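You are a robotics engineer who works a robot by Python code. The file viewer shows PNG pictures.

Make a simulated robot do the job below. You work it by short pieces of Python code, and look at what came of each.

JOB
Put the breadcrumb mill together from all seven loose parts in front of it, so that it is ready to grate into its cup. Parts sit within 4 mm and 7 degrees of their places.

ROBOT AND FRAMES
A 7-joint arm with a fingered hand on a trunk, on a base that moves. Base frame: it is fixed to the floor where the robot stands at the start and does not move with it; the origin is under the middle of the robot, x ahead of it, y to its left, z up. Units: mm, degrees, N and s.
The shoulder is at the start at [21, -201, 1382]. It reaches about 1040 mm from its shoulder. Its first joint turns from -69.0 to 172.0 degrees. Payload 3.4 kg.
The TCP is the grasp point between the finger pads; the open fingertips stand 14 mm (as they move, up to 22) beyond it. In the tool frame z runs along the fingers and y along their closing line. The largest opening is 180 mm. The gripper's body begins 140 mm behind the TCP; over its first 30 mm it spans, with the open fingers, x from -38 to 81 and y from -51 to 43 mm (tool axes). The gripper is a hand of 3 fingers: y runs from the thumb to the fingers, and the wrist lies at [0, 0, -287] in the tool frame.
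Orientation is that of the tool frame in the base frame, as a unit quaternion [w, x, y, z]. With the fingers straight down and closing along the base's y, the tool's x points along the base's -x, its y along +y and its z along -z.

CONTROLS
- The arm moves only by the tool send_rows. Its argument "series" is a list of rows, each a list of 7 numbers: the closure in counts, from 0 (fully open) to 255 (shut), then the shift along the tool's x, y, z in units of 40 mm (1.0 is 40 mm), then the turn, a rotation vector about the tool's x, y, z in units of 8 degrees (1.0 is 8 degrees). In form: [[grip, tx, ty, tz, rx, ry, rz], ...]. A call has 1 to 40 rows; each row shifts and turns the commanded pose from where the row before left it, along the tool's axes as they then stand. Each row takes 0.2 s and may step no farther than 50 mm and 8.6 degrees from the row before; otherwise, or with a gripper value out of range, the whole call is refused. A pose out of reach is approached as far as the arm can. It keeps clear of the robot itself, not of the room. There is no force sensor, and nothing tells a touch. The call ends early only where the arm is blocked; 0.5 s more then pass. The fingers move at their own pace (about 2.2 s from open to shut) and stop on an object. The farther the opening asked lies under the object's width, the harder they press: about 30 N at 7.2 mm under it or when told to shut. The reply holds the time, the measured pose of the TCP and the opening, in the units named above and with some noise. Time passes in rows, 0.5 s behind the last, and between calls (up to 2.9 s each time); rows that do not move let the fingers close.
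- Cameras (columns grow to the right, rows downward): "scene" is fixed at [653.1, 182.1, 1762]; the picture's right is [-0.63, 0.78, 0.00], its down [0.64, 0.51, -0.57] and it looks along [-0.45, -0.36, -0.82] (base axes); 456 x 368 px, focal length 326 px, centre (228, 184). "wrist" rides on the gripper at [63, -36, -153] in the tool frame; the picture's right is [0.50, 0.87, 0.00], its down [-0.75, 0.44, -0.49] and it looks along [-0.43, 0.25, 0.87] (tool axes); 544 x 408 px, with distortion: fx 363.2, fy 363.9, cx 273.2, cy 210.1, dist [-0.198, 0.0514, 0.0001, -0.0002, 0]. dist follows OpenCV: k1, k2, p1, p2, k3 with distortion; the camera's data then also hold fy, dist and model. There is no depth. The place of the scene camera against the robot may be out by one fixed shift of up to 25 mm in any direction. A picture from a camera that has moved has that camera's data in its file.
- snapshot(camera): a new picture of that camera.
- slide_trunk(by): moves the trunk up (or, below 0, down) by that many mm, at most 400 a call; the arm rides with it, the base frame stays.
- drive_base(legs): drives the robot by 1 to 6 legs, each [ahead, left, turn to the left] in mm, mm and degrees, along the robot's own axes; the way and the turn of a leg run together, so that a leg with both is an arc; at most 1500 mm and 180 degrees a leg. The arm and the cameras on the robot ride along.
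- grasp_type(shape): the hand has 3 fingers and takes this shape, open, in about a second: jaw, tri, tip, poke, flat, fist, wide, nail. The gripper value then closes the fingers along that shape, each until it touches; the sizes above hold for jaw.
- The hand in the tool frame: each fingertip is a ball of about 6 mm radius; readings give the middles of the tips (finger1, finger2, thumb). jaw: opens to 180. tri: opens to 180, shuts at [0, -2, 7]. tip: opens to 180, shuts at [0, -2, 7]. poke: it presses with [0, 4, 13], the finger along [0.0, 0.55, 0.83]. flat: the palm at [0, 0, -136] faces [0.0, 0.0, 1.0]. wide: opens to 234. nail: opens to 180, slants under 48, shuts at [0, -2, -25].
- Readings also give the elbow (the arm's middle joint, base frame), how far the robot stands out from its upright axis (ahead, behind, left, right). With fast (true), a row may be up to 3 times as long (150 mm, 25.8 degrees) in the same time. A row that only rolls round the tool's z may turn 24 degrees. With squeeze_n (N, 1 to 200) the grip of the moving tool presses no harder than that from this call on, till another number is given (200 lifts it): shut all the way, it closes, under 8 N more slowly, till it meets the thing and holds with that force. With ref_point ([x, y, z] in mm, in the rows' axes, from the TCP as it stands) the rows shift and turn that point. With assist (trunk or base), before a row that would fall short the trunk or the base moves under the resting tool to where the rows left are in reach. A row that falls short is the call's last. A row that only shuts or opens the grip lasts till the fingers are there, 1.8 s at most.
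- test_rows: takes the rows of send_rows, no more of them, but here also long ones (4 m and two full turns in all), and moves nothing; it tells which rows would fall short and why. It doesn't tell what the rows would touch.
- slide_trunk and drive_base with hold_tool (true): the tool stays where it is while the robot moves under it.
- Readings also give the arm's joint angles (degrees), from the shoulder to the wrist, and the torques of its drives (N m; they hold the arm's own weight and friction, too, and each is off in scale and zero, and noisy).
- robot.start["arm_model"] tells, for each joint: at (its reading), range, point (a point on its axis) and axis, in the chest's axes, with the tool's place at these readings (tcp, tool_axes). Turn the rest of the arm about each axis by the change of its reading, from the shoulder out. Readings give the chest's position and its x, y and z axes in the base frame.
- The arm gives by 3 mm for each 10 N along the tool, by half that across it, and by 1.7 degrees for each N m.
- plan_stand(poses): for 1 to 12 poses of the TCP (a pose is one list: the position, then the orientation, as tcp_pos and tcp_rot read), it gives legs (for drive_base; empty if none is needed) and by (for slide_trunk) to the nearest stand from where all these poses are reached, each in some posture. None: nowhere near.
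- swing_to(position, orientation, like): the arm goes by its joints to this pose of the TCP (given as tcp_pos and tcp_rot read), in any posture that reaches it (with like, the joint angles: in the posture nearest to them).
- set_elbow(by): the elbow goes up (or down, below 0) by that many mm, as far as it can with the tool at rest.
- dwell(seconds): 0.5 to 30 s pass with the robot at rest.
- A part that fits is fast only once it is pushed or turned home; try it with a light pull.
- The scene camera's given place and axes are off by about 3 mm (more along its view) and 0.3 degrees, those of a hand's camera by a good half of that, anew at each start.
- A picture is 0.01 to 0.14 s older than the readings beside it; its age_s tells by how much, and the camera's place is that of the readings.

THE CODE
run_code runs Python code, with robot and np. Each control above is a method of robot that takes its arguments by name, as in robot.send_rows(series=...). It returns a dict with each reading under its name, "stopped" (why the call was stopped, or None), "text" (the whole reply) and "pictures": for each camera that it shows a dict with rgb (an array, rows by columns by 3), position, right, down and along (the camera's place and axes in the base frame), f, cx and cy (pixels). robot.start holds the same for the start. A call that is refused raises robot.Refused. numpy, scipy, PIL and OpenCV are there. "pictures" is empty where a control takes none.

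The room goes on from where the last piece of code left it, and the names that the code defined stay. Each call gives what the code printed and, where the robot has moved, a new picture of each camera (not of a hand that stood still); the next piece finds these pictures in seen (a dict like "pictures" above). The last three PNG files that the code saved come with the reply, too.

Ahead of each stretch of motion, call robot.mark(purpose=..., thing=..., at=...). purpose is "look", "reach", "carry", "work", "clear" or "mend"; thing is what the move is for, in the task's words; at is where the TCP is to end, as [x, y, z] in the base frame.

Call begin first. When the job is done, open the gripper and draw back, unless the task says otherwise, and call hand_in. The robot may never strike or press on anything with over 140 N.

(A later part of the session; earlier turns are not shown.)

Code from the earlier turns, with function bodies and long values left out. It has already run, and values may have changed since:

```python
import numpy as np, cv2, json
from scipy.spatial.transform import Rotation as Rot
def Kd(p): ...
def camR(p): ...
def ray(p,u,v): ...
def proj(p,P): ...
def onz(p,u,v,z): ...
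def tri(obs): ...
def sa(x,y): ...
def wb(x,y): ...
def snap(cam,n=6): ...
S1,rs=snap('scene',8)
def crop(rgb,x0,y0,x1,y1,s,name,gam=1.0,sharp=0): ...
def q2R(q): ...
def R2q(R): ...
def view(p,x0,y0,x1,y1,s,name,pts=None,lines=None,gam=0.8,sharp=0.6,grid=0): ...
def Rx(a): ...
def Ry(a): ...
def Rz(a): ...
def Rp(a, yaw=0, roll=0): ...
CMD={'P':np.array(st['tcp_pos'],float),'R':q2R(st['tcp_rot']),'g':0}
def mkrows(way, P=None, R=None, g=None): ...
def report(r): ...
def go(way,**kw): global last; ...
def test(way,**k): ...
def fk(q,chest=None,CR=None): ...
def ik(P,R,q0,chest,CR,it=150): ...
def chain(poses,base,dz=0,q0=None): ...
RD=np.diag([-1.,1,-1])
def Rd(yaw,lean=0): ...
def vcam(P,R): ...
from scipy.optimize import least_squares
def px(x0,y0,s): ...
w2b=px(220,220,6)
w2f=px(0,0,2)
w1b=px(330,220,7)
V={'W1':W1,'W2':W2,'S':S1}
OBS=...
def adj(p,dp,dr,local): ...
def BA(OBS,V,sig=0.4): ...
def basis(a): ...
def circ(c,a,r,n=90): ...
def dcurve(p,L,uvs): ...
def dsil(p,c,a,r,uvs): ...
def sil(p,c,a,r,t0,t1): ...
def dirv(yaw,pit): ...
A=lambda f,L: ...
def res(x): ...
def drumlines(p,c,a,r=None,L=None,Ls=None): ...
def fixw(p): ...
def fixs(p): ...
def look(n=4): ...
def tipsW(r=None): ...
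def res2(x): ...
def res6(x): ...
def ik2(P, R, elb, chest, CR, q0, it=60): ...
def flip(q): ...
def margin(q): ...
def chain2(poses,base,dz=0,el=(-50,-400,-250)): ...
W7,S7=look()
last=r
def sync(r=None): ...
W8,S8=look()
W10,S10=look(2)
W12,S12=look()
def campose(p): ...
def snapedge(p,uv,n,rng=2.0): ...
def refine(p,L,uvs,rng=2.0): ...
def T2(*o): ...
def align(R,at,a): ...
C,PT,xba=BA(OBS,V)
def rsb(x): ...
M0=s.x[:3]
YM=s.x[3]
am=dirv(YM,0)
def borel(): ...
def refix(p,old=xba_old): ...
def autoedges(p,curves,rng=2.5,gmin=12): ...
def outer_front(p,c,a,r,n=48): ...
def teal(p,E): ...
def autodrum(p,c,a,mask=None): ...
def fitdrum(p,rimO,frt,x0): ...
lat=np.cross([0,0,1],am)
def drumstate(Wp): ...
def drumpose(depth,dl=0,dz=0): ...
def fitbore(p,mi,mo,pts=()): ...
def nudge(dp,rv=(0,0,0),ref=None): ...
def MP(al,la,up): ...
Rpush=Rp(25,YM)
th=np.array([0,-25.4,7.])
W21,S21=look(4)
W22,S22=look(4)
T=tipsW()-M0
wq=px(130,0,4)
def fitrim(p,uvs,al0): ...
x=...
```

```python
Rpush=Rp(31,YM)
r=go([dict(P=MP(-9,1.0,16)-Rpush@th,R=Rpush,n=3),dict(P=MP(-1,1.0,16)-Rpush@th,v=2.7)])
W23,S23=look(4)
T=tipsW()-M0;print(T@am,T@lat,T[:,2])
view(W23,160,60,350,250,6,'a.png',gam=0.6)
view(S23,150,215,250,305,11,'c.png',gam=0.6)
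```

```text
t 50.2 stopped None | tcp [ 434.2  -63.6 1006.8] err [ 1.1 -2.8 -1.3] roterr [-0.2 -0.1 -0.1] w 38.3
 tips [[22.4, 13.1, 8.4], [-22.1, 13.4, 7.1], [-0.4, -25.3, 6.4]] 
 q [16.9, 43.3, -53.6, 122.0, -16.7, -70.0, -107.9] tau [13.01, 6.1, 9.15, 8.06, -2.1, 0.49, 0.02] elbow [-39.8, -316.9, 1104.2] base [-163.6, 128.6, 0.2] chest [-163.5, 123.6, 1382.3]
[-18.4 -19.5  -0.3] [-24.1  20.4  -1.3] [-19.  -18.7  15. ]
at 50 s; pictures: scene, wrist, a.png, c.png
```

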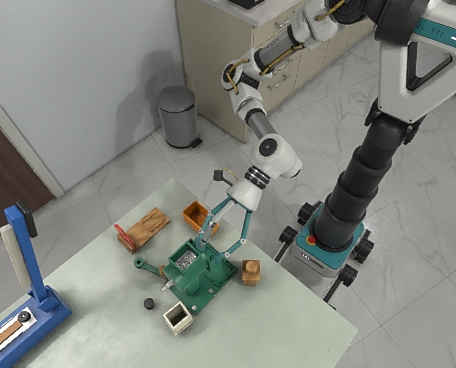

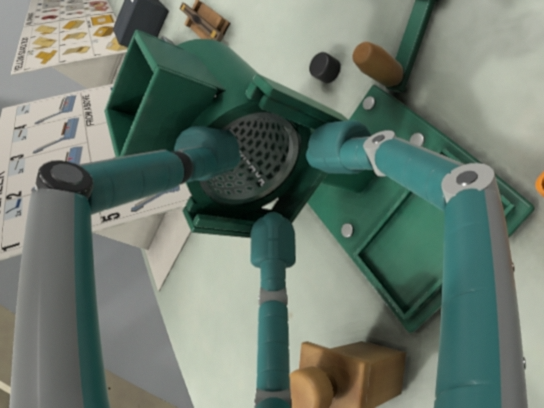

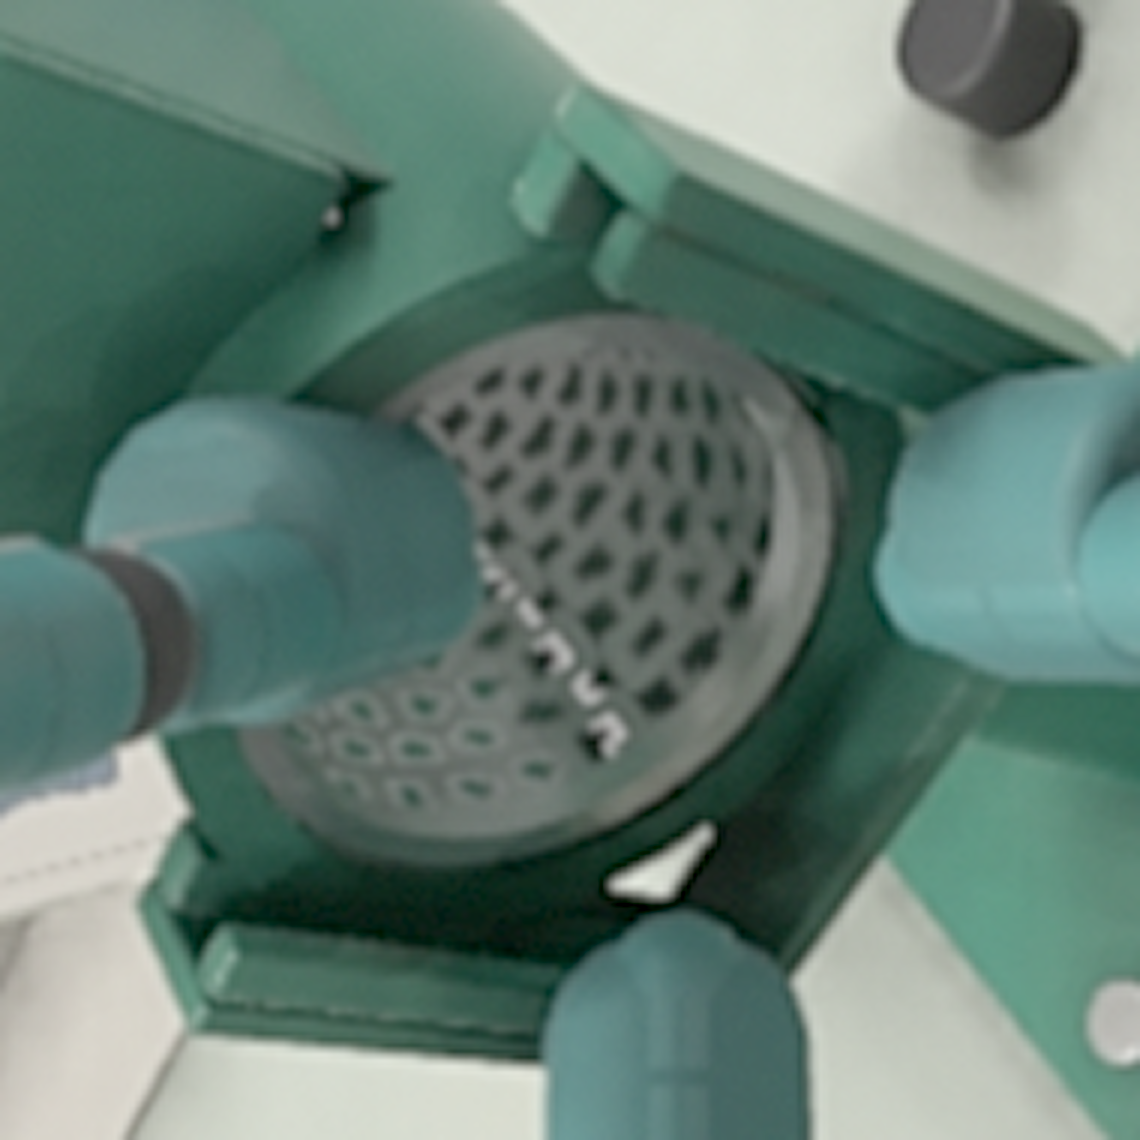

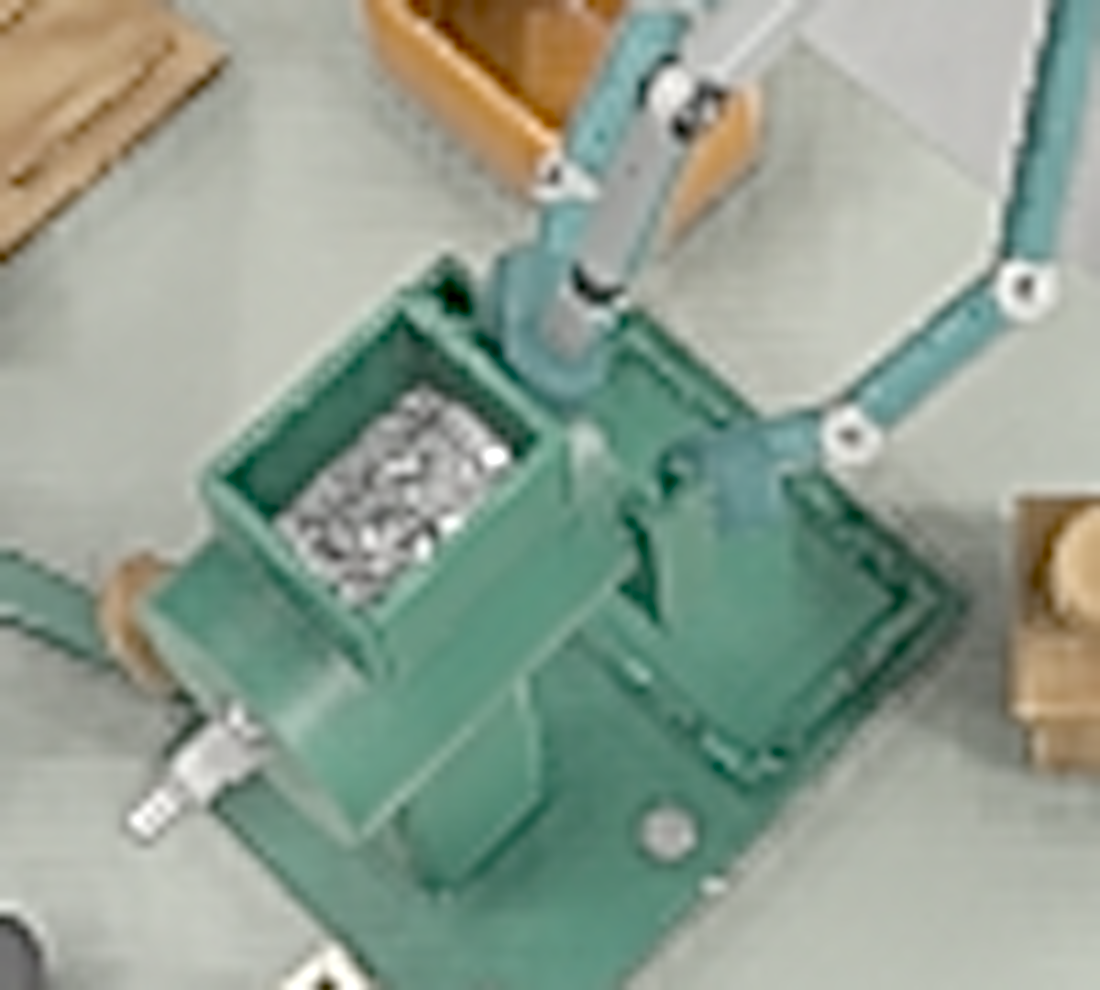

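```python
def unfix(p):
    M=camR(p)@Rot.from_rotvec(np.radians(xba[9:12])).as_matrix().T
    q={k:v for k,v in p.items()};q['position']=p['position']-M@xba[6:9];q['right'],q['down'],q['along']=M.T;return q
w23=px(160,60,6);raw=lambda x,y:(x,y)
V['W23']=unfix(W23);V['W22']=unfix(W22);V['W21']=unfix(W21)
def centroid(p,uv,r=9,bright=True):
    x,y=int(round(uv[0])),int(round(uv[1]));im=p['rgb'][y-r:y+r+1,x-r:x+r+1].astype(float)
    w=im[:,:,0]-0.55*im[:,:,1];lo,hi=np.percentile(w,20),np.percentile(w,95);w=np.clip((w-lo)/(hi-lo),0,1);w=np.clip((w-0.3)/0.4,0,1)
    yy,xx=np.mgrid[-r:r+1,-r:r+1];w*=np.hypot(xx,yy)<=r
    return (x+(w*xx).sum()/w.sum(),y+(w*yy).sum()/w.sum())
for k,p in(('W23',W23),('W22',W22)):
    for b in('boltNL','boltFR'):
        OBS[b][k]=centroid(p,proj(p,PT[b])[0]);print(k,b,OBS[b][k],proj(p,PT[b])[0])
for b in('boltNL','boltFR','boltNR'): OBS[b]['W21']=centroid(W21,proj(W21,PT[b])[0])
OBS['railRT'].update(W23=w23(677,170),W22=wq(510,290),W21=wq(375,165))
OBS['railRB'].update(W22=wq(864,472),W21=wq(692,330))
OBS['railRTb']={'W23':w23(578,82),'W22':wq(464,246),'W2':w2b(468,975)}
OBS['railLT']={'W23':w23(195,1033),'W22':wq(218,840),'W1':w1b(684,746)}
OBS['railLTb']={'W23':w23(140,900),'W22':wq(195,765)}
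OBS['chNR'].update(W22=wq(103,218),W21=wq(42,108));OBS['chFR'].update(W22=wq(62,108),W21=wq(20,40))
Mold=M0.copy();bo=np.mean([PT[k] for k in('railRT','railRB','chNR','chNL')],0)
C,PT,xba=BA(OBS,V)
print('shift',np.mean([PT[k] for k in('railRT','railRB','chNR','chNL')],0)-bo)
def inM(X): X=np.atleast_2d(X)-M0;return np.stack([X@am,X@lat,X[:,2]],1)
for k in PT: print(k,inM(PT[k])[0])
```

```text
W23 boltNL (np.float64(346.5975668926151), np.float64(229.88353193007492)) [346.8 228.5]
W23 boltFR (np.float64(367.2289683127321), np.float64(101.67608312499819)) [368.2 102.1]
W22 boltNL (np.float64(348.57346777976375), np.float64(229.11816283796836)) [349.6 227. ]
W22 boltFR (np.float64(372.33051650500283), np.float64(103.98100996198716)) [374.4 104.2]
scene [ -2.1   2.3 -17.1] [0.07, 0.02, 0.2] wrist [-1.6 -0.9  0.4] [-0.21, 0.35, -0.05]
boltNR [ 467.2 -110.   870.5] {'W2': [0.1, 0.2], 'W1': [-0.1, 0.1], 'W13': [0.2, 0.2], 'W21': [-0.0, -0.2]}
boltNL [473.  -17.8 870.1] {'W2': [0.3, -0.1], 'W1': [-0.1, 0.1], 'S': [0.3, 0.1], 'W3': [0.1, 0.1], 'W23': [-0.3, -0.4], 'W22': [0.0, -0.1], 'W21': [0.2, 0.2]}
boltFR [ 527.4 -113.8  871.3] {'W2': [-0.8, 0.5], 'W1': [-0.3, 0.3], 'S': [0.1, -0.3], 'W13': [-0.6, -0.3], 'W23': [-0.1, -0.2], 'W22': [0.6, 0.6], 'W21': [0.5, 0.4]}
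crankhole [ 541.  -226.4  874.9] {'W2': [-0.1, 0.0], 'W1': [0.2, -0.1], 'S': [-0.2, 0.0], 'W3': [0.0, -0.0]}
pushtop [377.6  40.5 953.5] {'W2': [-0.0, 0.0], 'W1': [0.1, -0.1], 'S': [-0.1, 0.1]}
nuttop [ 599.4 -121.   875.7] {'W2': [-0.1, -0.8], 'W1': [0.2, -0.2], 'S': [-0.1, 0.2], 'W3': [-0.0, 0.5]}
shafttip [ 482.6 -307.9  895.8] {'W2': [-0.0, -0.1], 'W1': [0.1, 0.3], 'W3': [0.0, -0.0]}
cupNL [ 313.7 -124.7  914.2] {'W2': [0.2, -0.1], 'W1': [0.4, -0.0], 'S': [-0.4, 0.0], 'W3': [-0.2, 0.0]}
cupFL [ 366.7 -128.   914.3] {'W2': [-0.0, -0.0], 'W1': [0.1, 0.3], 'S': [-0.3, 0.0], 'W3': [0.1, -0.1]}
cupNR [ 306.3 -217.8  912. ] {'W2': [-0.0, 0.1], 'W1': [-0.0, -0.2], 'S': [-0.1, -0.0]}
cupFR [ 359.8 -222.2  912.5] {'W2': [0.1, 0.2], 'W1': [-0.4, -0.4], 'S': [0.0, -0.1]}
baseNL [380.3   2.8 866.3] {'W2': [-0.3, 0.1], 'W1': [0.1, -0.1], 'S': [0.4, -0.2], 'W13': [0.0, -0.0]}
tabR [ 505.9 -320.6  964. ] {'W2': [-0.1, -0.0], 'W1': [0.0, 0.0], 'S': [0.4, 0.1]}
tabL [ 506.1 -294.6  963.8] {'W2': [0.2, 0.2], 'W1': [0.1, -0.1], 'W3': [-0.2, -0.1]}
gateR [ 505.8 -341.9  936.9] {'W2': [0.0, -0.0], 'W1': [-0.2, -0.2], 'W3': [0.0, 0.1]}
gateL [ 504.7 -273.6  937.5] {'W2': [1.1, -0.0], 'W1': [0.0, 0.3], 'W3': [-0.3, -0.1]}
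boardNR [ 369.6 -341.4  868.4] {'W2': [-0.2, 0.1], 'W1': [-0.0, 0.3], 'W3': [0.2, -0.1]}
chNR [ 464.   -87.  1067.7] {'W1': [-0.3, -0.5], 'S': [-0.3, -0.2], 'W13': [0.1, -0.3], 'W22': [-0.4, -0.1], 'W21': [0.1, 1.2]}
chNL [ 465.6  -39.6 1067. ] {'W1': [0.1, -0.3], 'S': [0.2, 0.7], 'W13': [-0.1, -0.2]}
chFR [ 518.7  -90.7 1067.2] {'W1': [0.0, 0.7], 'S': [0.1, -0.2], 'W13': [-0.2, 0.9], 'W22': [0.1, -0.0], 'W21': [0.2, -0.3]}
railRB [ 439.2 -101.   971.4] {'W1': [-0.5, -0.4], 'W2': [0.5, -0.2], 'W13': [0.1, 0.0], 'W22': [-0.2, -0.1], 'W21': [-0.1, 0.0]}
railRT [ 439.4 -101.2 1029.7] {'W2': [-0.3, -0.2], 'W13': [-0.1, 0.0], 'W23': [0.4, 0.1], 'W22': [-0.0, 0.1], 'W21': [-1.0, -0.1]}
railRTb [ 455.2 -102.  1029.7] {'W23': [0.2, -0.0], 'W22': [-0.2, 0.0], 'W2': [-0.0, -0.1]}
railLT [ 445.2  -21.5 1028.7] {'W23': [-0.1, -0.0], 'W22': [0.3, -0.0], 'W1': [0.6, 0.2]}
railLTb [ 460.7  -23.4 1029.2] {'W23': [-0.3, 0.3], 'W22': [0.3, -0.3]}
shift [-0.2  0.5 -0.1]
boltNR [  17.1  -45.8 -139.8]
boltNL [  17.    46.5 -140.1]
boltFR [  77.5  -45.8 -139. ]
crankhole [  98.2 -157.2 -135.4]
pushtop [-82.   98.6 -56.7]
nuttop [ 149.8  -48.4 -134.6]
shafttip [  45.2 -242.4 -114.4]
cupNL [-135.1  -70.4  -96.1]
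cupFL [-82.  -70.3 -96. ]
cupNR [-136.5 -163.8  -98.2]
cupFR [ -82.9 -164.7  -97.7]
baseNL [ -76.9   61.1 -143.9]
tabR [  69.3 -253.6  -46.3]
tabL [  67.8 -227.6  -46.5]
gateR [  70.5 -274.8  -73.4]
gateL [  65.  -206.7  -72.8]
boardNR [ -65.4 -283.  -141.9]
chNR [ 12.5 -23.2  57.4]
chNL [11.  24.3 56.8]
chFR [ 67.3 -23.3  56.9]
railRB [-11.4 -38.7 -38.8]
railRT [-11.2 -38.9  19.4]
railRTb [  4.7 -38.7  19.5]
railLT [-10.6  41.   18.5]
railLTb [ 5.1 40.2 18.9]
at 50 s; pictures: none, as the robot has not moved
```

```python
M0=M0+lat*0.6
p=C['W23']
for n,uv in {'back lip inner back':(515,190),'back lip inner front':(548,235),'slot outer back':(585,160),'slot outer front':(628,208),'front lip inner back':(592,265),'front lip inner front':(612,300),'L front lip inner':(232,925),'L lip2':(205,945),'L back lip':(190,822)}.items():
    print(n,inM(onz(p,*w23(*uv),M0[2]+19.3))[0])
x=fitrim(p,A(w23,[(400,402),(500,340),(620,312),(740,345),(815,420),(837,520),(810,630),(730,735),(600,830),(460,866),(340,845),(250,760)]),0)
view(p,160,60,350,250,6,'a.png',gam=0.6,lines=borel()[:2]+[circ(MP(*x),am,26.6)])
view(W21,0,0,544,408,2,'b.png')
for n,uv in {'shaft tip':(140,828),'square end':(185,778),'square start':(243,728)}.items(): print(n,inM(onz(fixs(S1),*px(150,215,11)(*uv),M0[2]))[0])
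```

```text
back lip inner back [  5.3 -29.9  19.3]
back lip inner front [ -1.3 -29.4  19.3]
slot outer back [ -0.7 -35.3  19.3]
slot outer front [ -8.1 -35.1  19.3]
front lip inner back [ -7.8 -30.3  19.3]
front lip inner front [-11.8 -29.6  19.3]
L front lip inner [-9.1 29.9 19.3]
L lip2 [-7.2 33.8 19.3]
L back lip [ 3.1 29.1 19.3]
rim [-2.  -0.6  1.2] [-0.4  0.7  1.4  0.3  0.1  0.2  0.3 -0.5  0.   0.2  0.7  1.4 -0.9  2.8]
shaft tip [115.7  -0.5   0. ]
square end [102.7  -1.5   0. ]
square start [87.7 -0.5  0. ]
at 50 s; pictures: a.png, b.png
```

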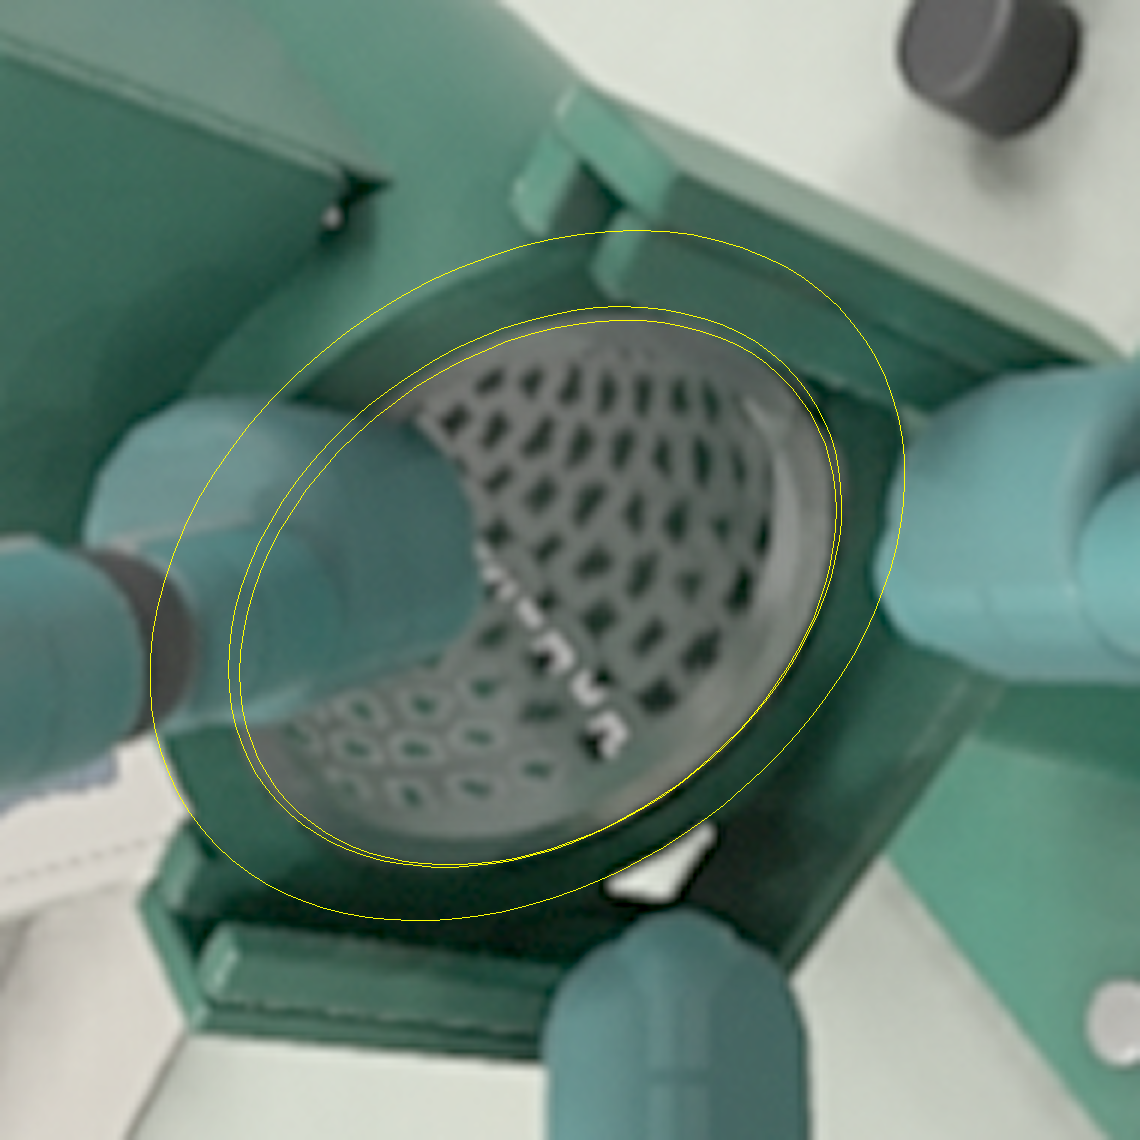

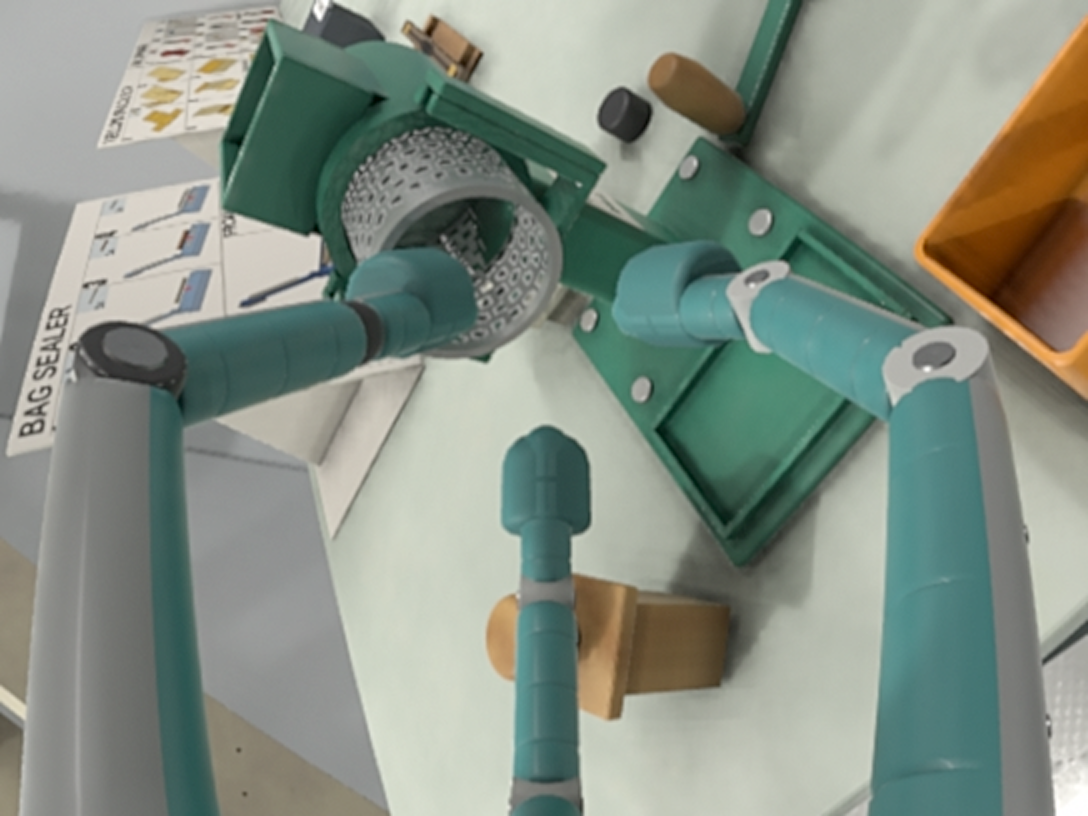

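```python
r=go([dict(nudge(am*3.0+lat*0.5),v=1.5)])
W24,S24=look(4)
T=inM(tipsW());print(T)
view(W24,160,60,350,250,6,'a.png',gam=0.6)
view(refix(W12),185,0,340,110,7,'b.png')
view(refix(W10),140,0,330,110,6,'c.png')
```

```text
t 51.4 stopped None | tcp [ 435.   -63.6 1007.4] err [-1.1 -3.1 -0.7] roterr [-0.2 -0.2 -0.2] w 37.4
 tips [[22.4, 13.1, 8.4], [-22.1, 13.4, 7.1], [0.3, -24.1, 7.4]] 
 q [17.2, 43.1, -53.7, 121.7, -16.7, -70.0, -108.0] tau [14.88, 5.54, 9.93, 8.11, -2.66, 1.35, 0.09] elbow [-42.0, -316.6, 1102.8] base [-163.5, 128.6, 0.2] chest [-164.7, 122.1, 1382.9]
[[-17.6 -24.7 -18.3]
 [-18.7  19.8 -18.1]
 [  0.7  -2.6  14. ]]
at 51 s; pictures: scene, wrist, a.png, b.png, c.png
```

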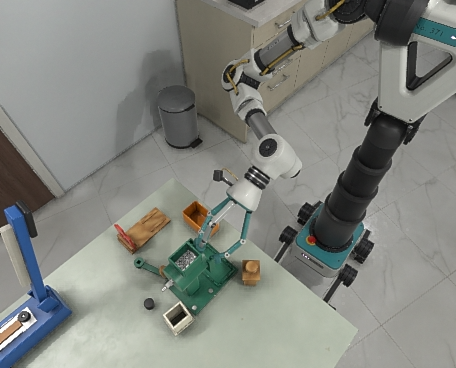

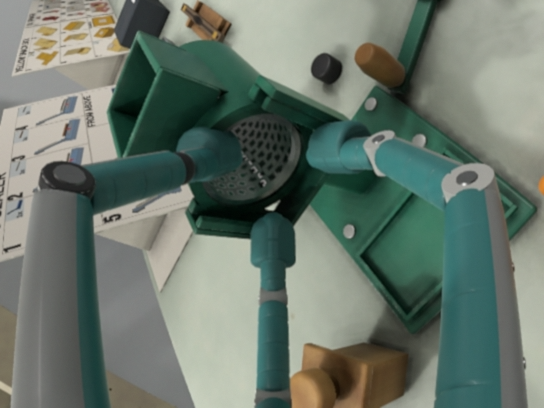

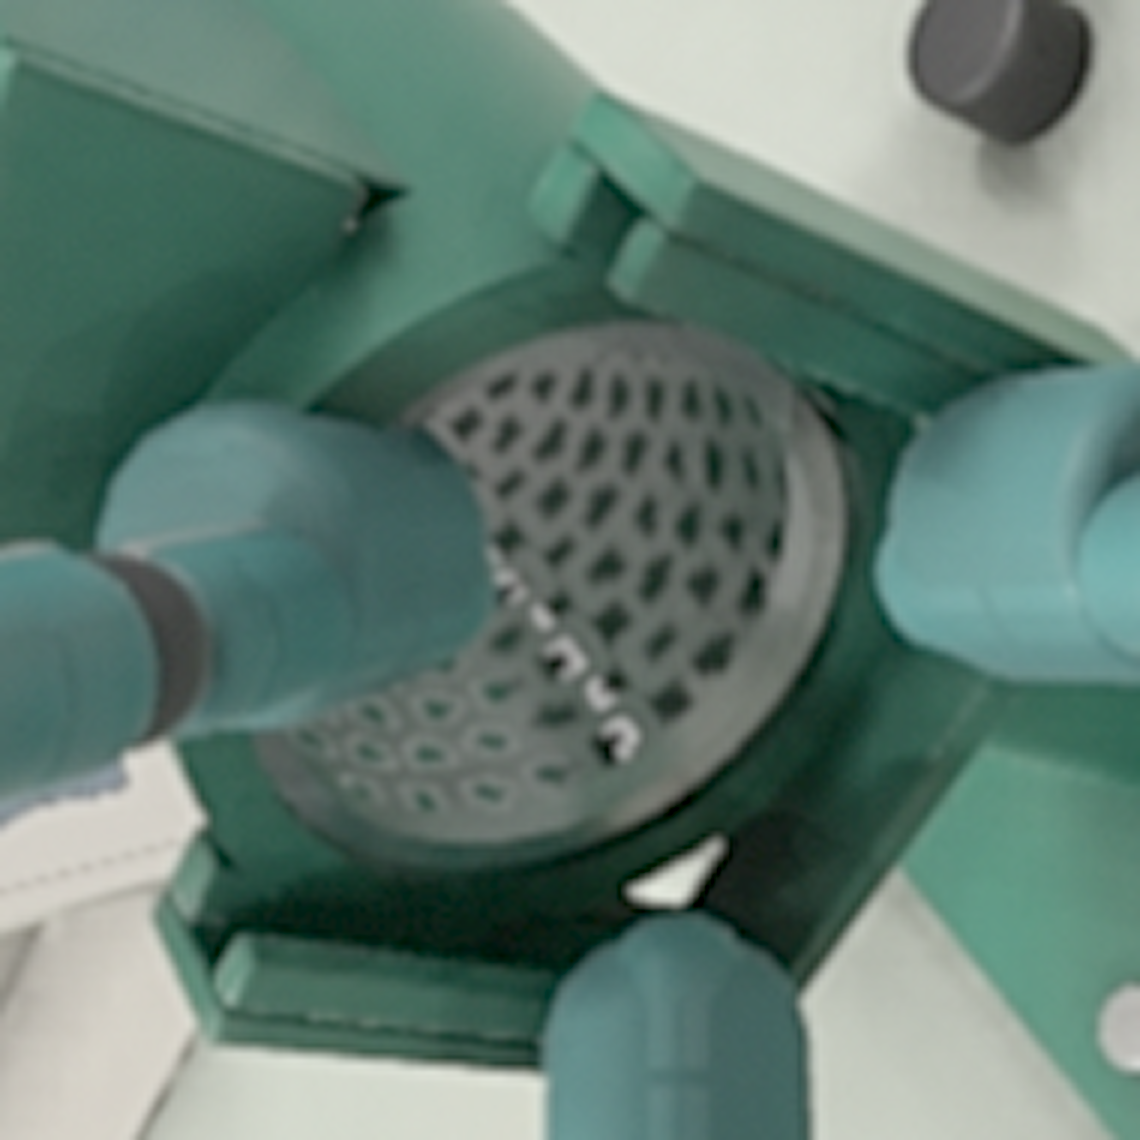

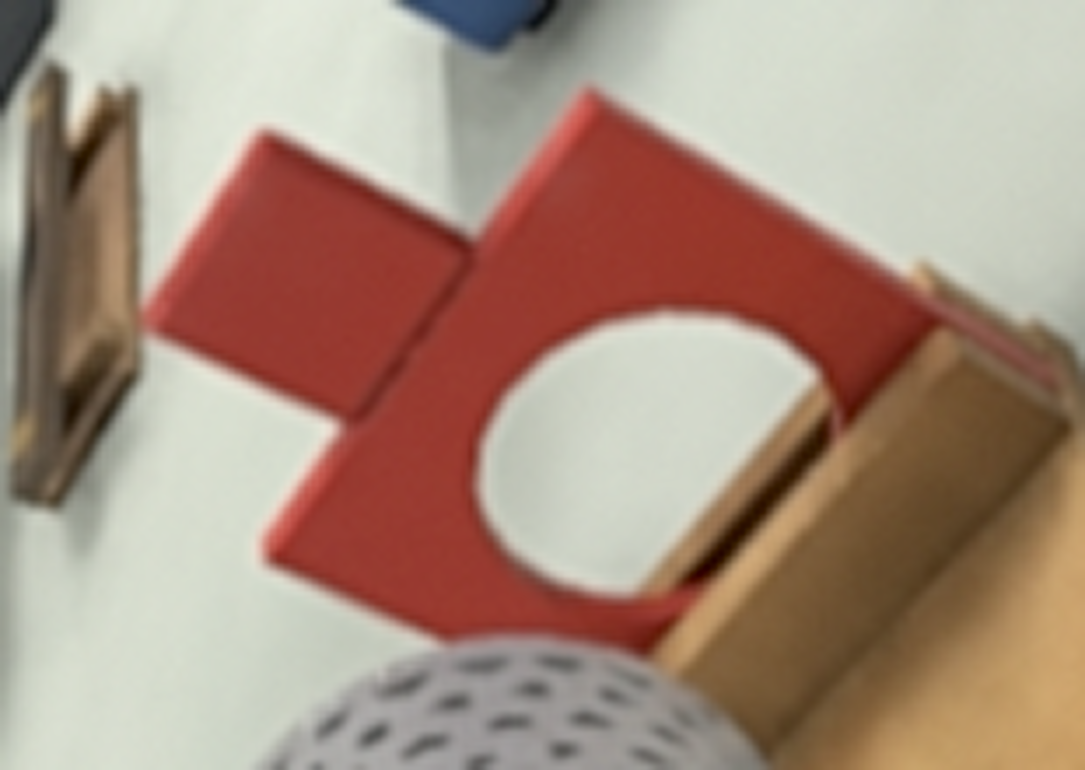

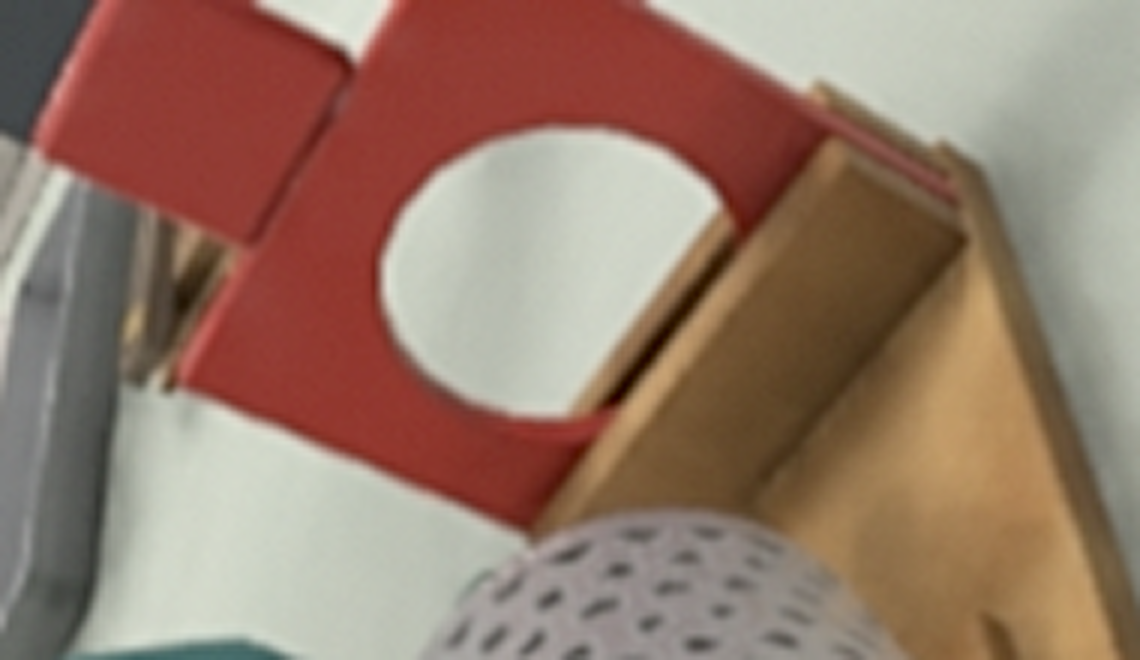

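```python
# bring older corrected pictures to the newest hand-camera calibration
W12n=refix(W12);W7n=refix(W7);W8n=refix(W8);Sn=fixs(S1);S21n=dict(Sn);S21n['rgb']=S21['rgb'];S21n.pop('_f',None)
g12=px(185,0,7)
gl=tri([(W12n,*g12(266,549)),(W7n,*w2f(181,614)),(W8n,*w2f(180,609))]);print('gateL',gl)
for n,uv,z in[('tabR',(262,130),964),('tabL',(145,320),964),('gateR',(588,90),937.3),('gateL',(266,549),937.3)]: print(n,onz(W12n,*g12(*uv),z))
s12=px(110,130,9)
print('tabR',tri([(W12n,*g12(262,130)),(Sn,*s12(44,852))]))
view(S21n,105,205,150,255,20,'a.png',pts=[onz(W12n,*g12(*uv),z) for uv,z in[((262,130),964),((145,320),964),((588,90),937.3),((266,549),937.3)]])
Gt=np.array([522,-297,964.])
Rv=Rz(-30)@RD
Rins=Rz(YM)@Rv
way=[dict(P=CMD['P']-am*45+[0,0,10]),dict(P=[420,-215,1060],R=Rz(30)@Ry(-25)@RD),dict(P=Gt+[0,0,50],R=Rv),dict(P=Gt),dict(P=Gt+[0,0,60]),dict(P=MP(-10,-60,140),R=Rins),dict(P=MP(-6,0,125)),dict(P=MP(-6,0,60))]
print(test([dict(w,v=50,w=8.5) for w in way]))
```

```text
gateL (array([ 521. , -263.8,  936.2]), [0.2, 0.4, 0.3])
tabR [ 520.3 -310.7  964. ]
tabL [ 520.1 -284.7  964. ]
gateR [ 517.4 -333.   937.3]
gateL [ 518.1 -265.3  937.3]
tabR (array([ 520.1, -311.6,  964.5]), [0.9, 0.9])
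every row is in reach
fingertips at the last pose, as now bent (base frame): [[437.0, -41.0, 1063.0], [473.0, -65.0, 1064.0], [435.0, -83.0, 1064.0]]
at 51 s; pictures: scene, wrist, a.png
```

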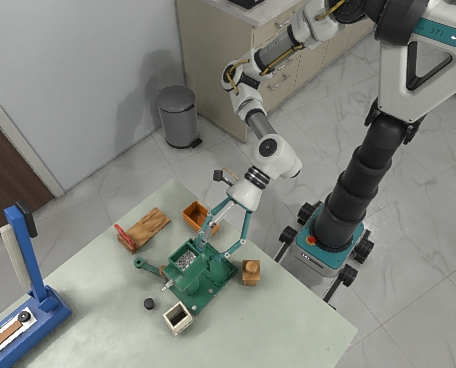

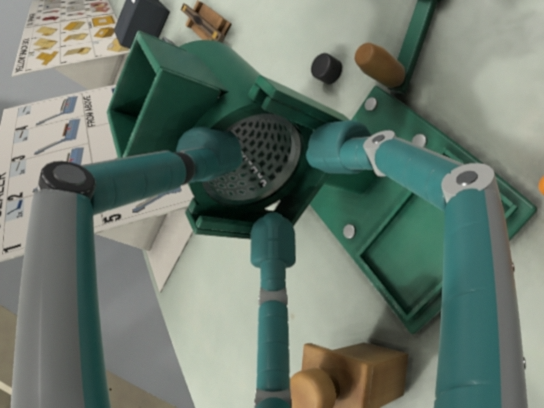

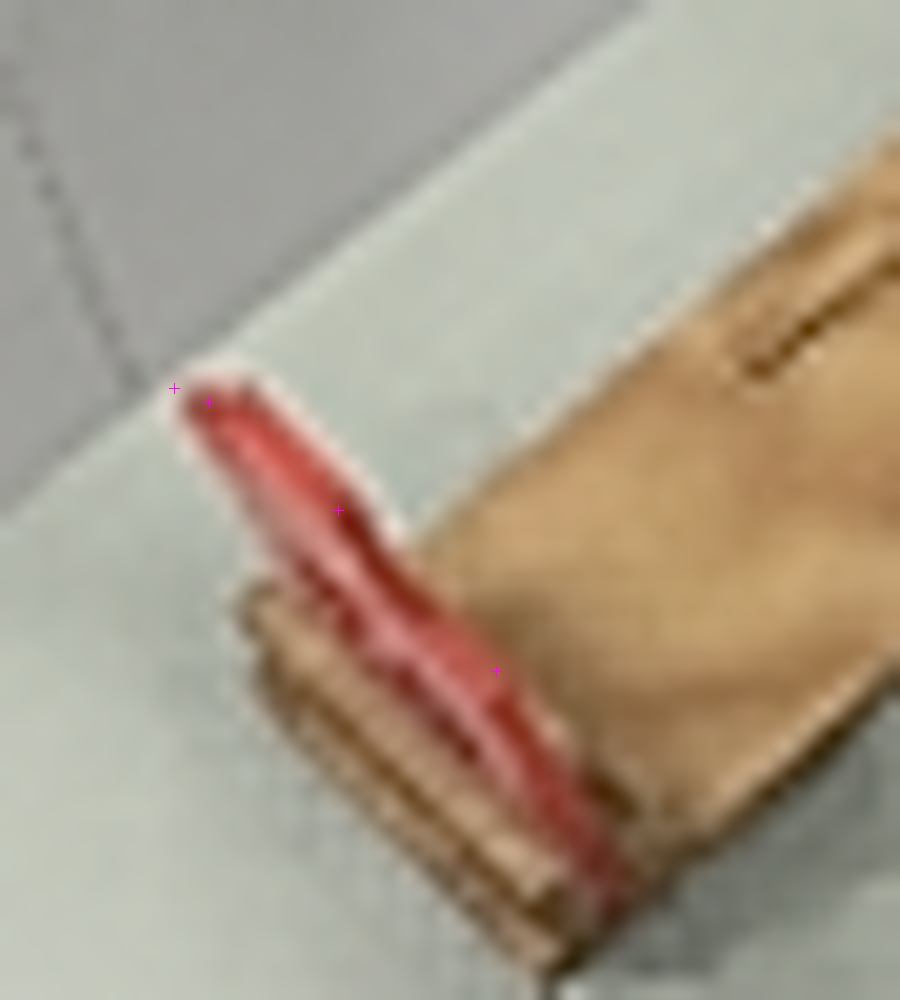

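```python
robot.mark(purpose="reach",thing="red gate",at=[519,-298,960])
r=go([dict(P=CMD['P']-am*50+[0,0,8],v=25),dict(P=[410,-205,1060],R=Rz(30)@Ry(-25)@RD,w=8,g=205),dict(P=[519,-298,1005],R=Rv,w=8)])
W25,S25=look(4)
view(W25,0,0,544,408,2,'a.png',pts=[[521.5,-298,964],PT['crankhole'],PT['nuttop']])
```

```text
t 56.5 stopped None | tcp [ 519.5 -300.8 1004.7] err [ 0.5 -2.8 -0.3] roterr [ 0.1 -0.  -0. ] w 34.3
 tips [[19.2, 11.9, 6.5], [-20.7, 11.9, 6.7], [0.3, -24.1, 7.4]] 
 q [58.4, 30.5, -31.7, 58.4, 44.1, -104.9, -52.6] tau [23.4, 5.47, 5.83, 6.73, -0.88, 0.15, 0.1] elbow [157.9, -250.0, 1226.4] base [-163.5, 128.6, 0.2] chest [-162.9, 122.5, 1383.2]
at 56 s; pictures: scene, wrist, a.png
```

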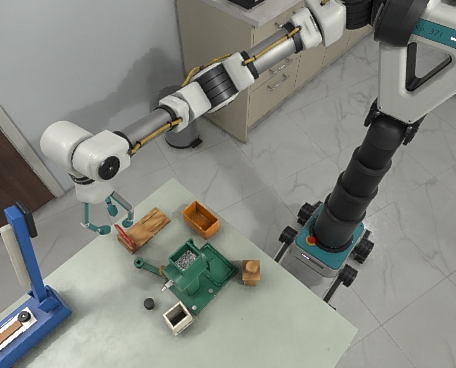

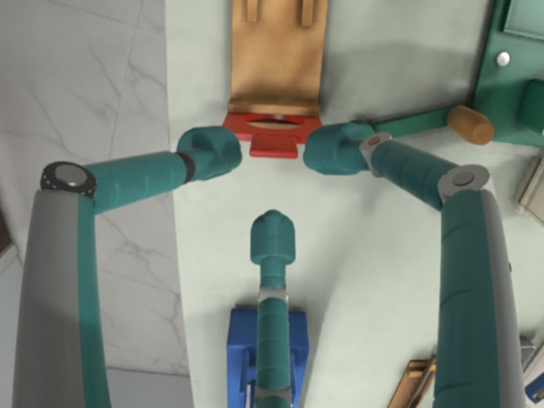

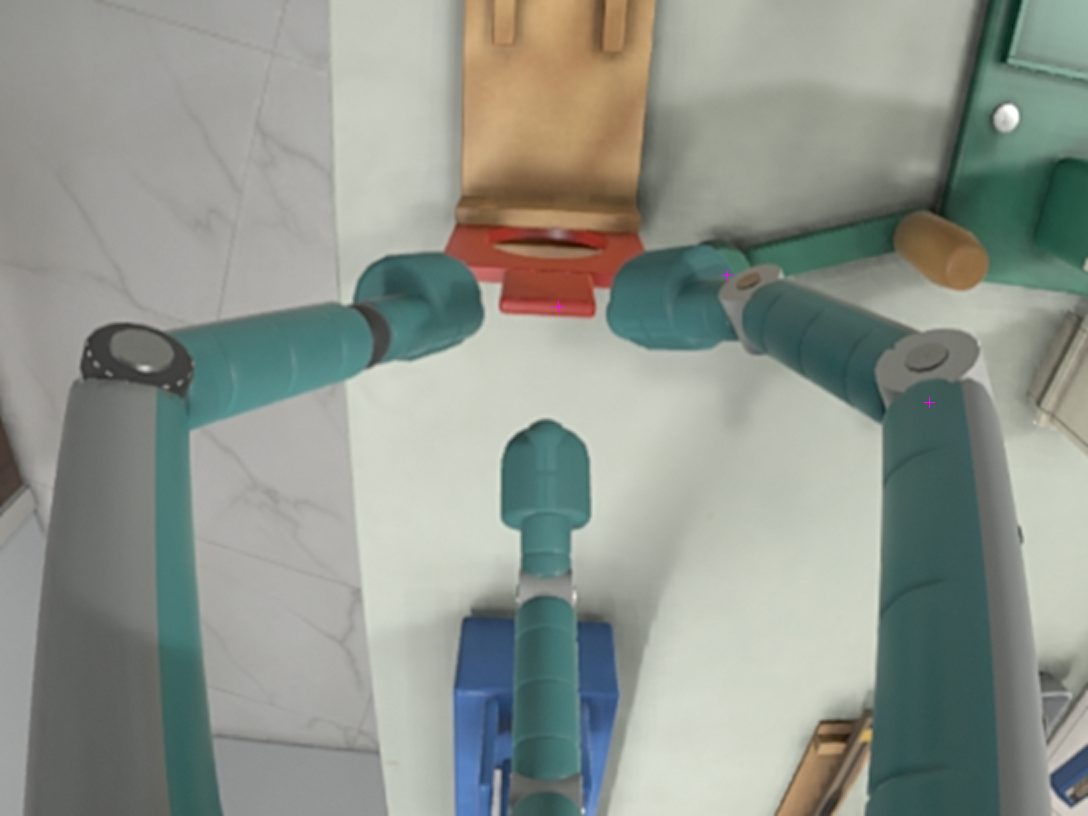

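```python
view(W25,215,90,335,170,9,'a.png')
g25=px(215,90,9)
P25,R25=campose(W25);print(P25)
print(proj(W25,PT['boltNR']),centroid(W25,(503,58)))
```

```text
[ 520.9 -299.9 1005.9]
[[507.   55.8]] (np.float64(503.4143899462519), np.float64(58.059740866720325))
at 56 s; pictures: a.png
```

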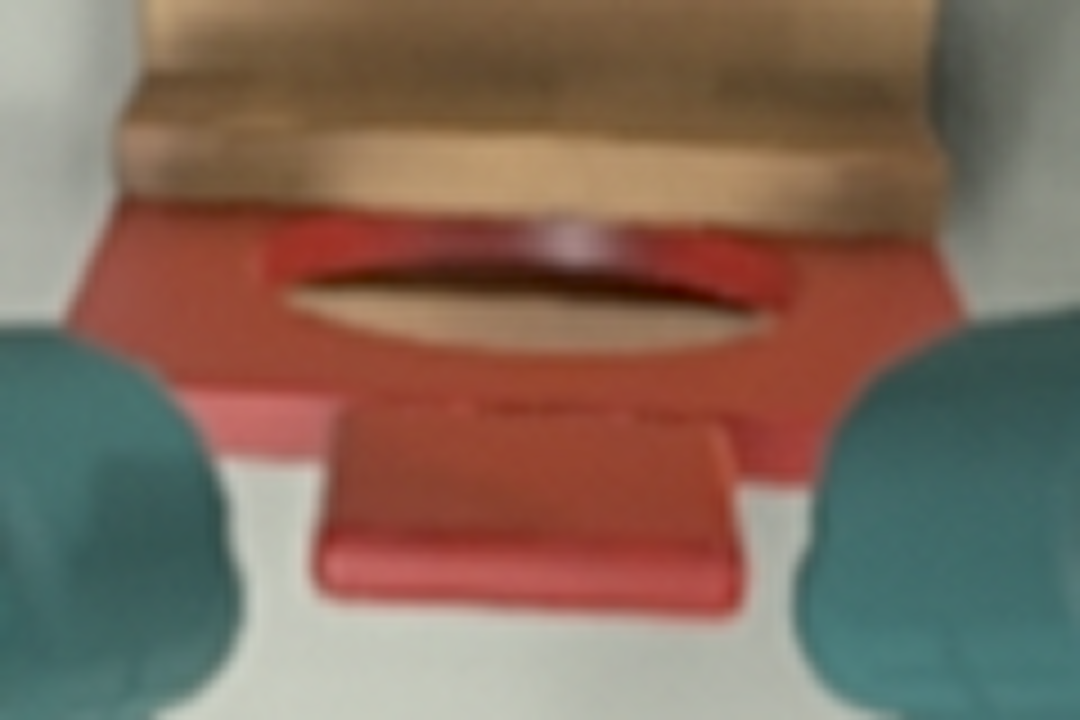

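```python
cs=np.array([onz(W25,*g25(*uv),964) for uv in[(315,534),(743,550),(740,617),(318,598)]]);print(cs)
e=(cs[1]+cs[2]-cs[0]-cs[3])/2;gy=np.degrees(np.arctan2(-e[0],e[1]));print('width',np.linalg.norm(e),'yaw',gy,'thick',np.linalg.norm(cs[0]-cs[3]))
e2=onz(W25,*g25(800,488),937.3)-onz(W25,*g25(225,458),937.3);gy2=np.degrees(np.arctan2(-e2[0],e2[1]));print(gy2,onz(W25,*g25(510,473),937.3))
Gt=cs.mean(0);gy=(gy+gy2)/2
Rgp=Rz(gy)@Rv
off=(CMD['P']-P25)*0.5
Pg=Gt-dirv(gy,0)*2.3+[0,0,-10+7]
r=go([dict(P=Pg+off+[0,0,22],R=Rgp,v=15),dict(P=Pg+off,v=8,g=212)])
W26,S26=look(4);P26,R26=campose(W26);print(P26,Pg)
view(W26,200,110,350,240,7,'a.png',pts=cs)
```

```text
[[ 519.  -314.6  964. ]
 [ 520.  -287.8  964. ]
 [ 524.5 -287.8  964. ]
 [ 523.3 -314.6  964. ]]
width 26.827592670256955 yaw -2.435388116586805 thick 4.291177553729929
-3.0753437792933522 [ 524.2 -302.4  937.3]
t 58.6 stopped None | tcp [ 519.9 -301.9  962.3] err [ 1.5 -1.8  1.7] roterr [-0.1 -0.1 -0. ] w 30.3
 tips [[18.9, 10.5, 6.6], [-18.5, 10.6, 7.8], [-0.2, -22.5, 7.3]] 
 q [56.1, 29.5, -32.2, 55.3, 42.9, -100.0, -51.2] tau [23.07, 5.99, 5.98, 6.3, -0.89, -0.07, 0.13] elbow [151.6, -241.7, 1213.8] base [-163.5, 128.6, 0.2] chest [-162.6, 122.5, 1383.2]
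[ 519.3 -300.8  962.2] [ 519.4 -301.1  961. ]
at 59 s; pictures: scene, wrist, a.png
```

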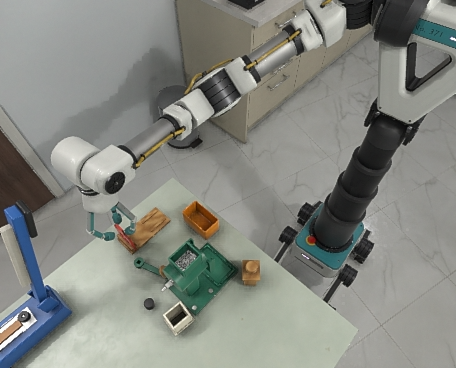

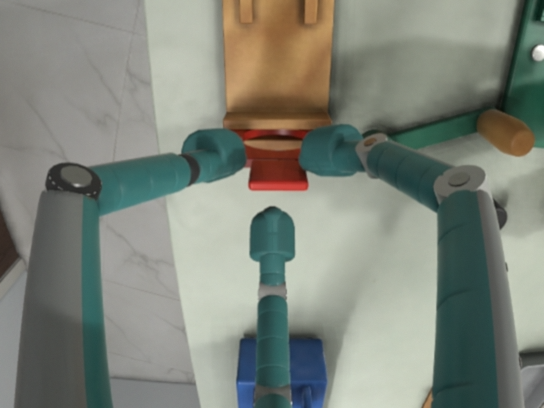

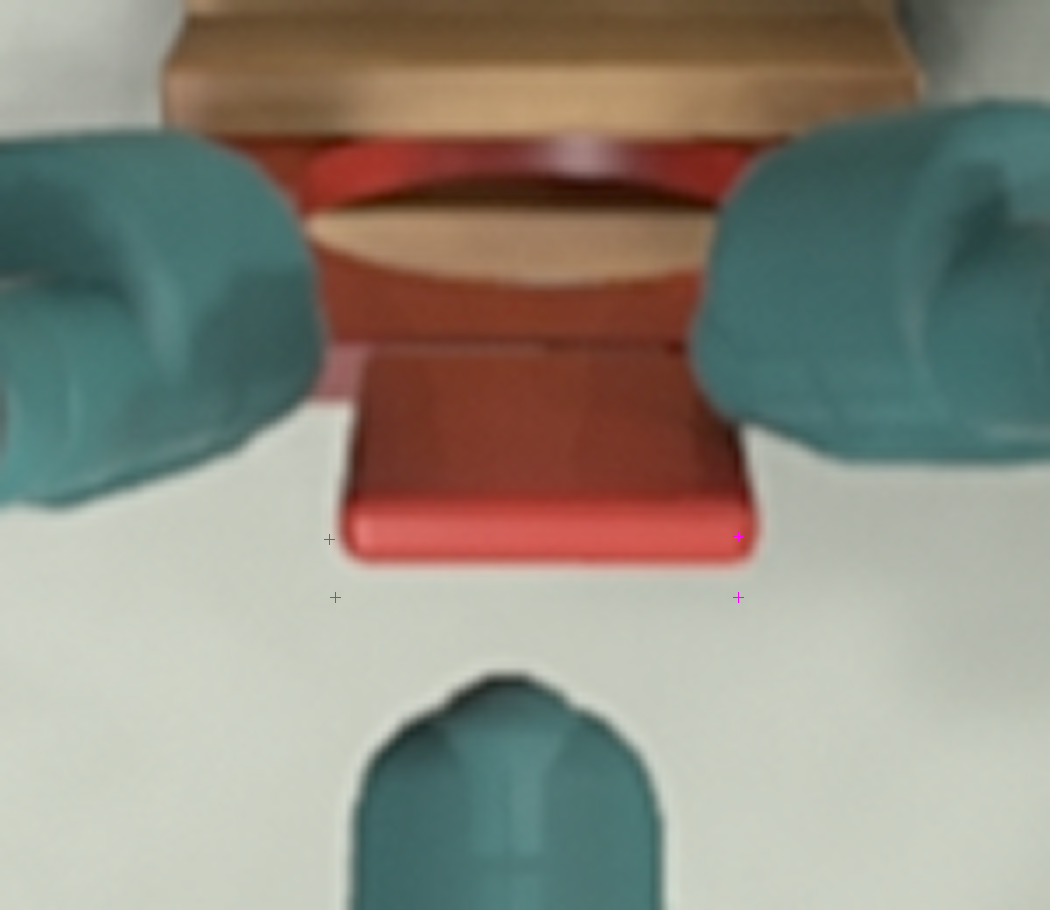

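```python
g26=px(200,110,7)
HC=fixw(vcam(np.zeros(3),np.eye(3)))   # hand camera in the tool frame
print('tips proj (crop)',(proj(HC,np.array(last['fingertips']))-[200,110]+.5)*7, (proj(HC,[0,0,7])-[200,110]+.5)*7)
cs2=np.array([onz(W26,*g26(*uv),964) for uv in[(342,500),(757,500),(755,562),(345,562)]]);print(cs2,cs2.mean(0)-P26)
```

```text
tips proj (crop) [[817.8 331.6]
 [534.9 741.4]
 [247.3 326.3]] [[538.6 479.3]]
[[ 516.2 -313.6  964. ]
 [ 517.4 -286.6  964. ]
 [ 521.9 -286.7  964. ]
 [ 520.7 -313.7  964. ]] [-0.3  0.7  1.8]
at 59 s; pictures: none, as the robot has not moved
```

```python
CAMP=np.array([63.,-36,-153])
HC=fixw(vcam(np.zeros(3),np.eye(3)));HC['position']=HC['position']+HC['right']*1.1
def handcam(p):
    # the picture with the camera expressed in the tool frame
    q=dict(HC);q['rgb']=p['rgb'];q.pop('_f',None);return q
r=go([dict(nudge(np.array([-2.2,2.6,-0.5])),n=2),dict(g=255,n=1)],squeeze_n=25)
W27,S27=look(2)
view(W27,200,110,350,240,7,'a.png')
```

```text
t 60.8 stopped None | tcp [ 519.2 -299.1  961.4] err [ 3.  -1.6  1.3] roterr [-0.1 -0.1 -0. ] w 2.7
 tips [[3.9, 3.2, 7.1], [-9.2, 5.7, 5.9], [0.6, -3.3, 5.5]] 
 q [55.3, 29.7, -31.8, 56.8, 42.8, -100.5, -50.4] tau [23.33, 5.25, 5.64, 6.23, -0.93, 0.11, 0.13] elbow [150.2, -242.6, 1210.9] base [-163.6, 128.6, 0.2] chest [-162.6, 122.5, 1383.2]
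at 61 s; pictures: scene, wrist, a.png
```

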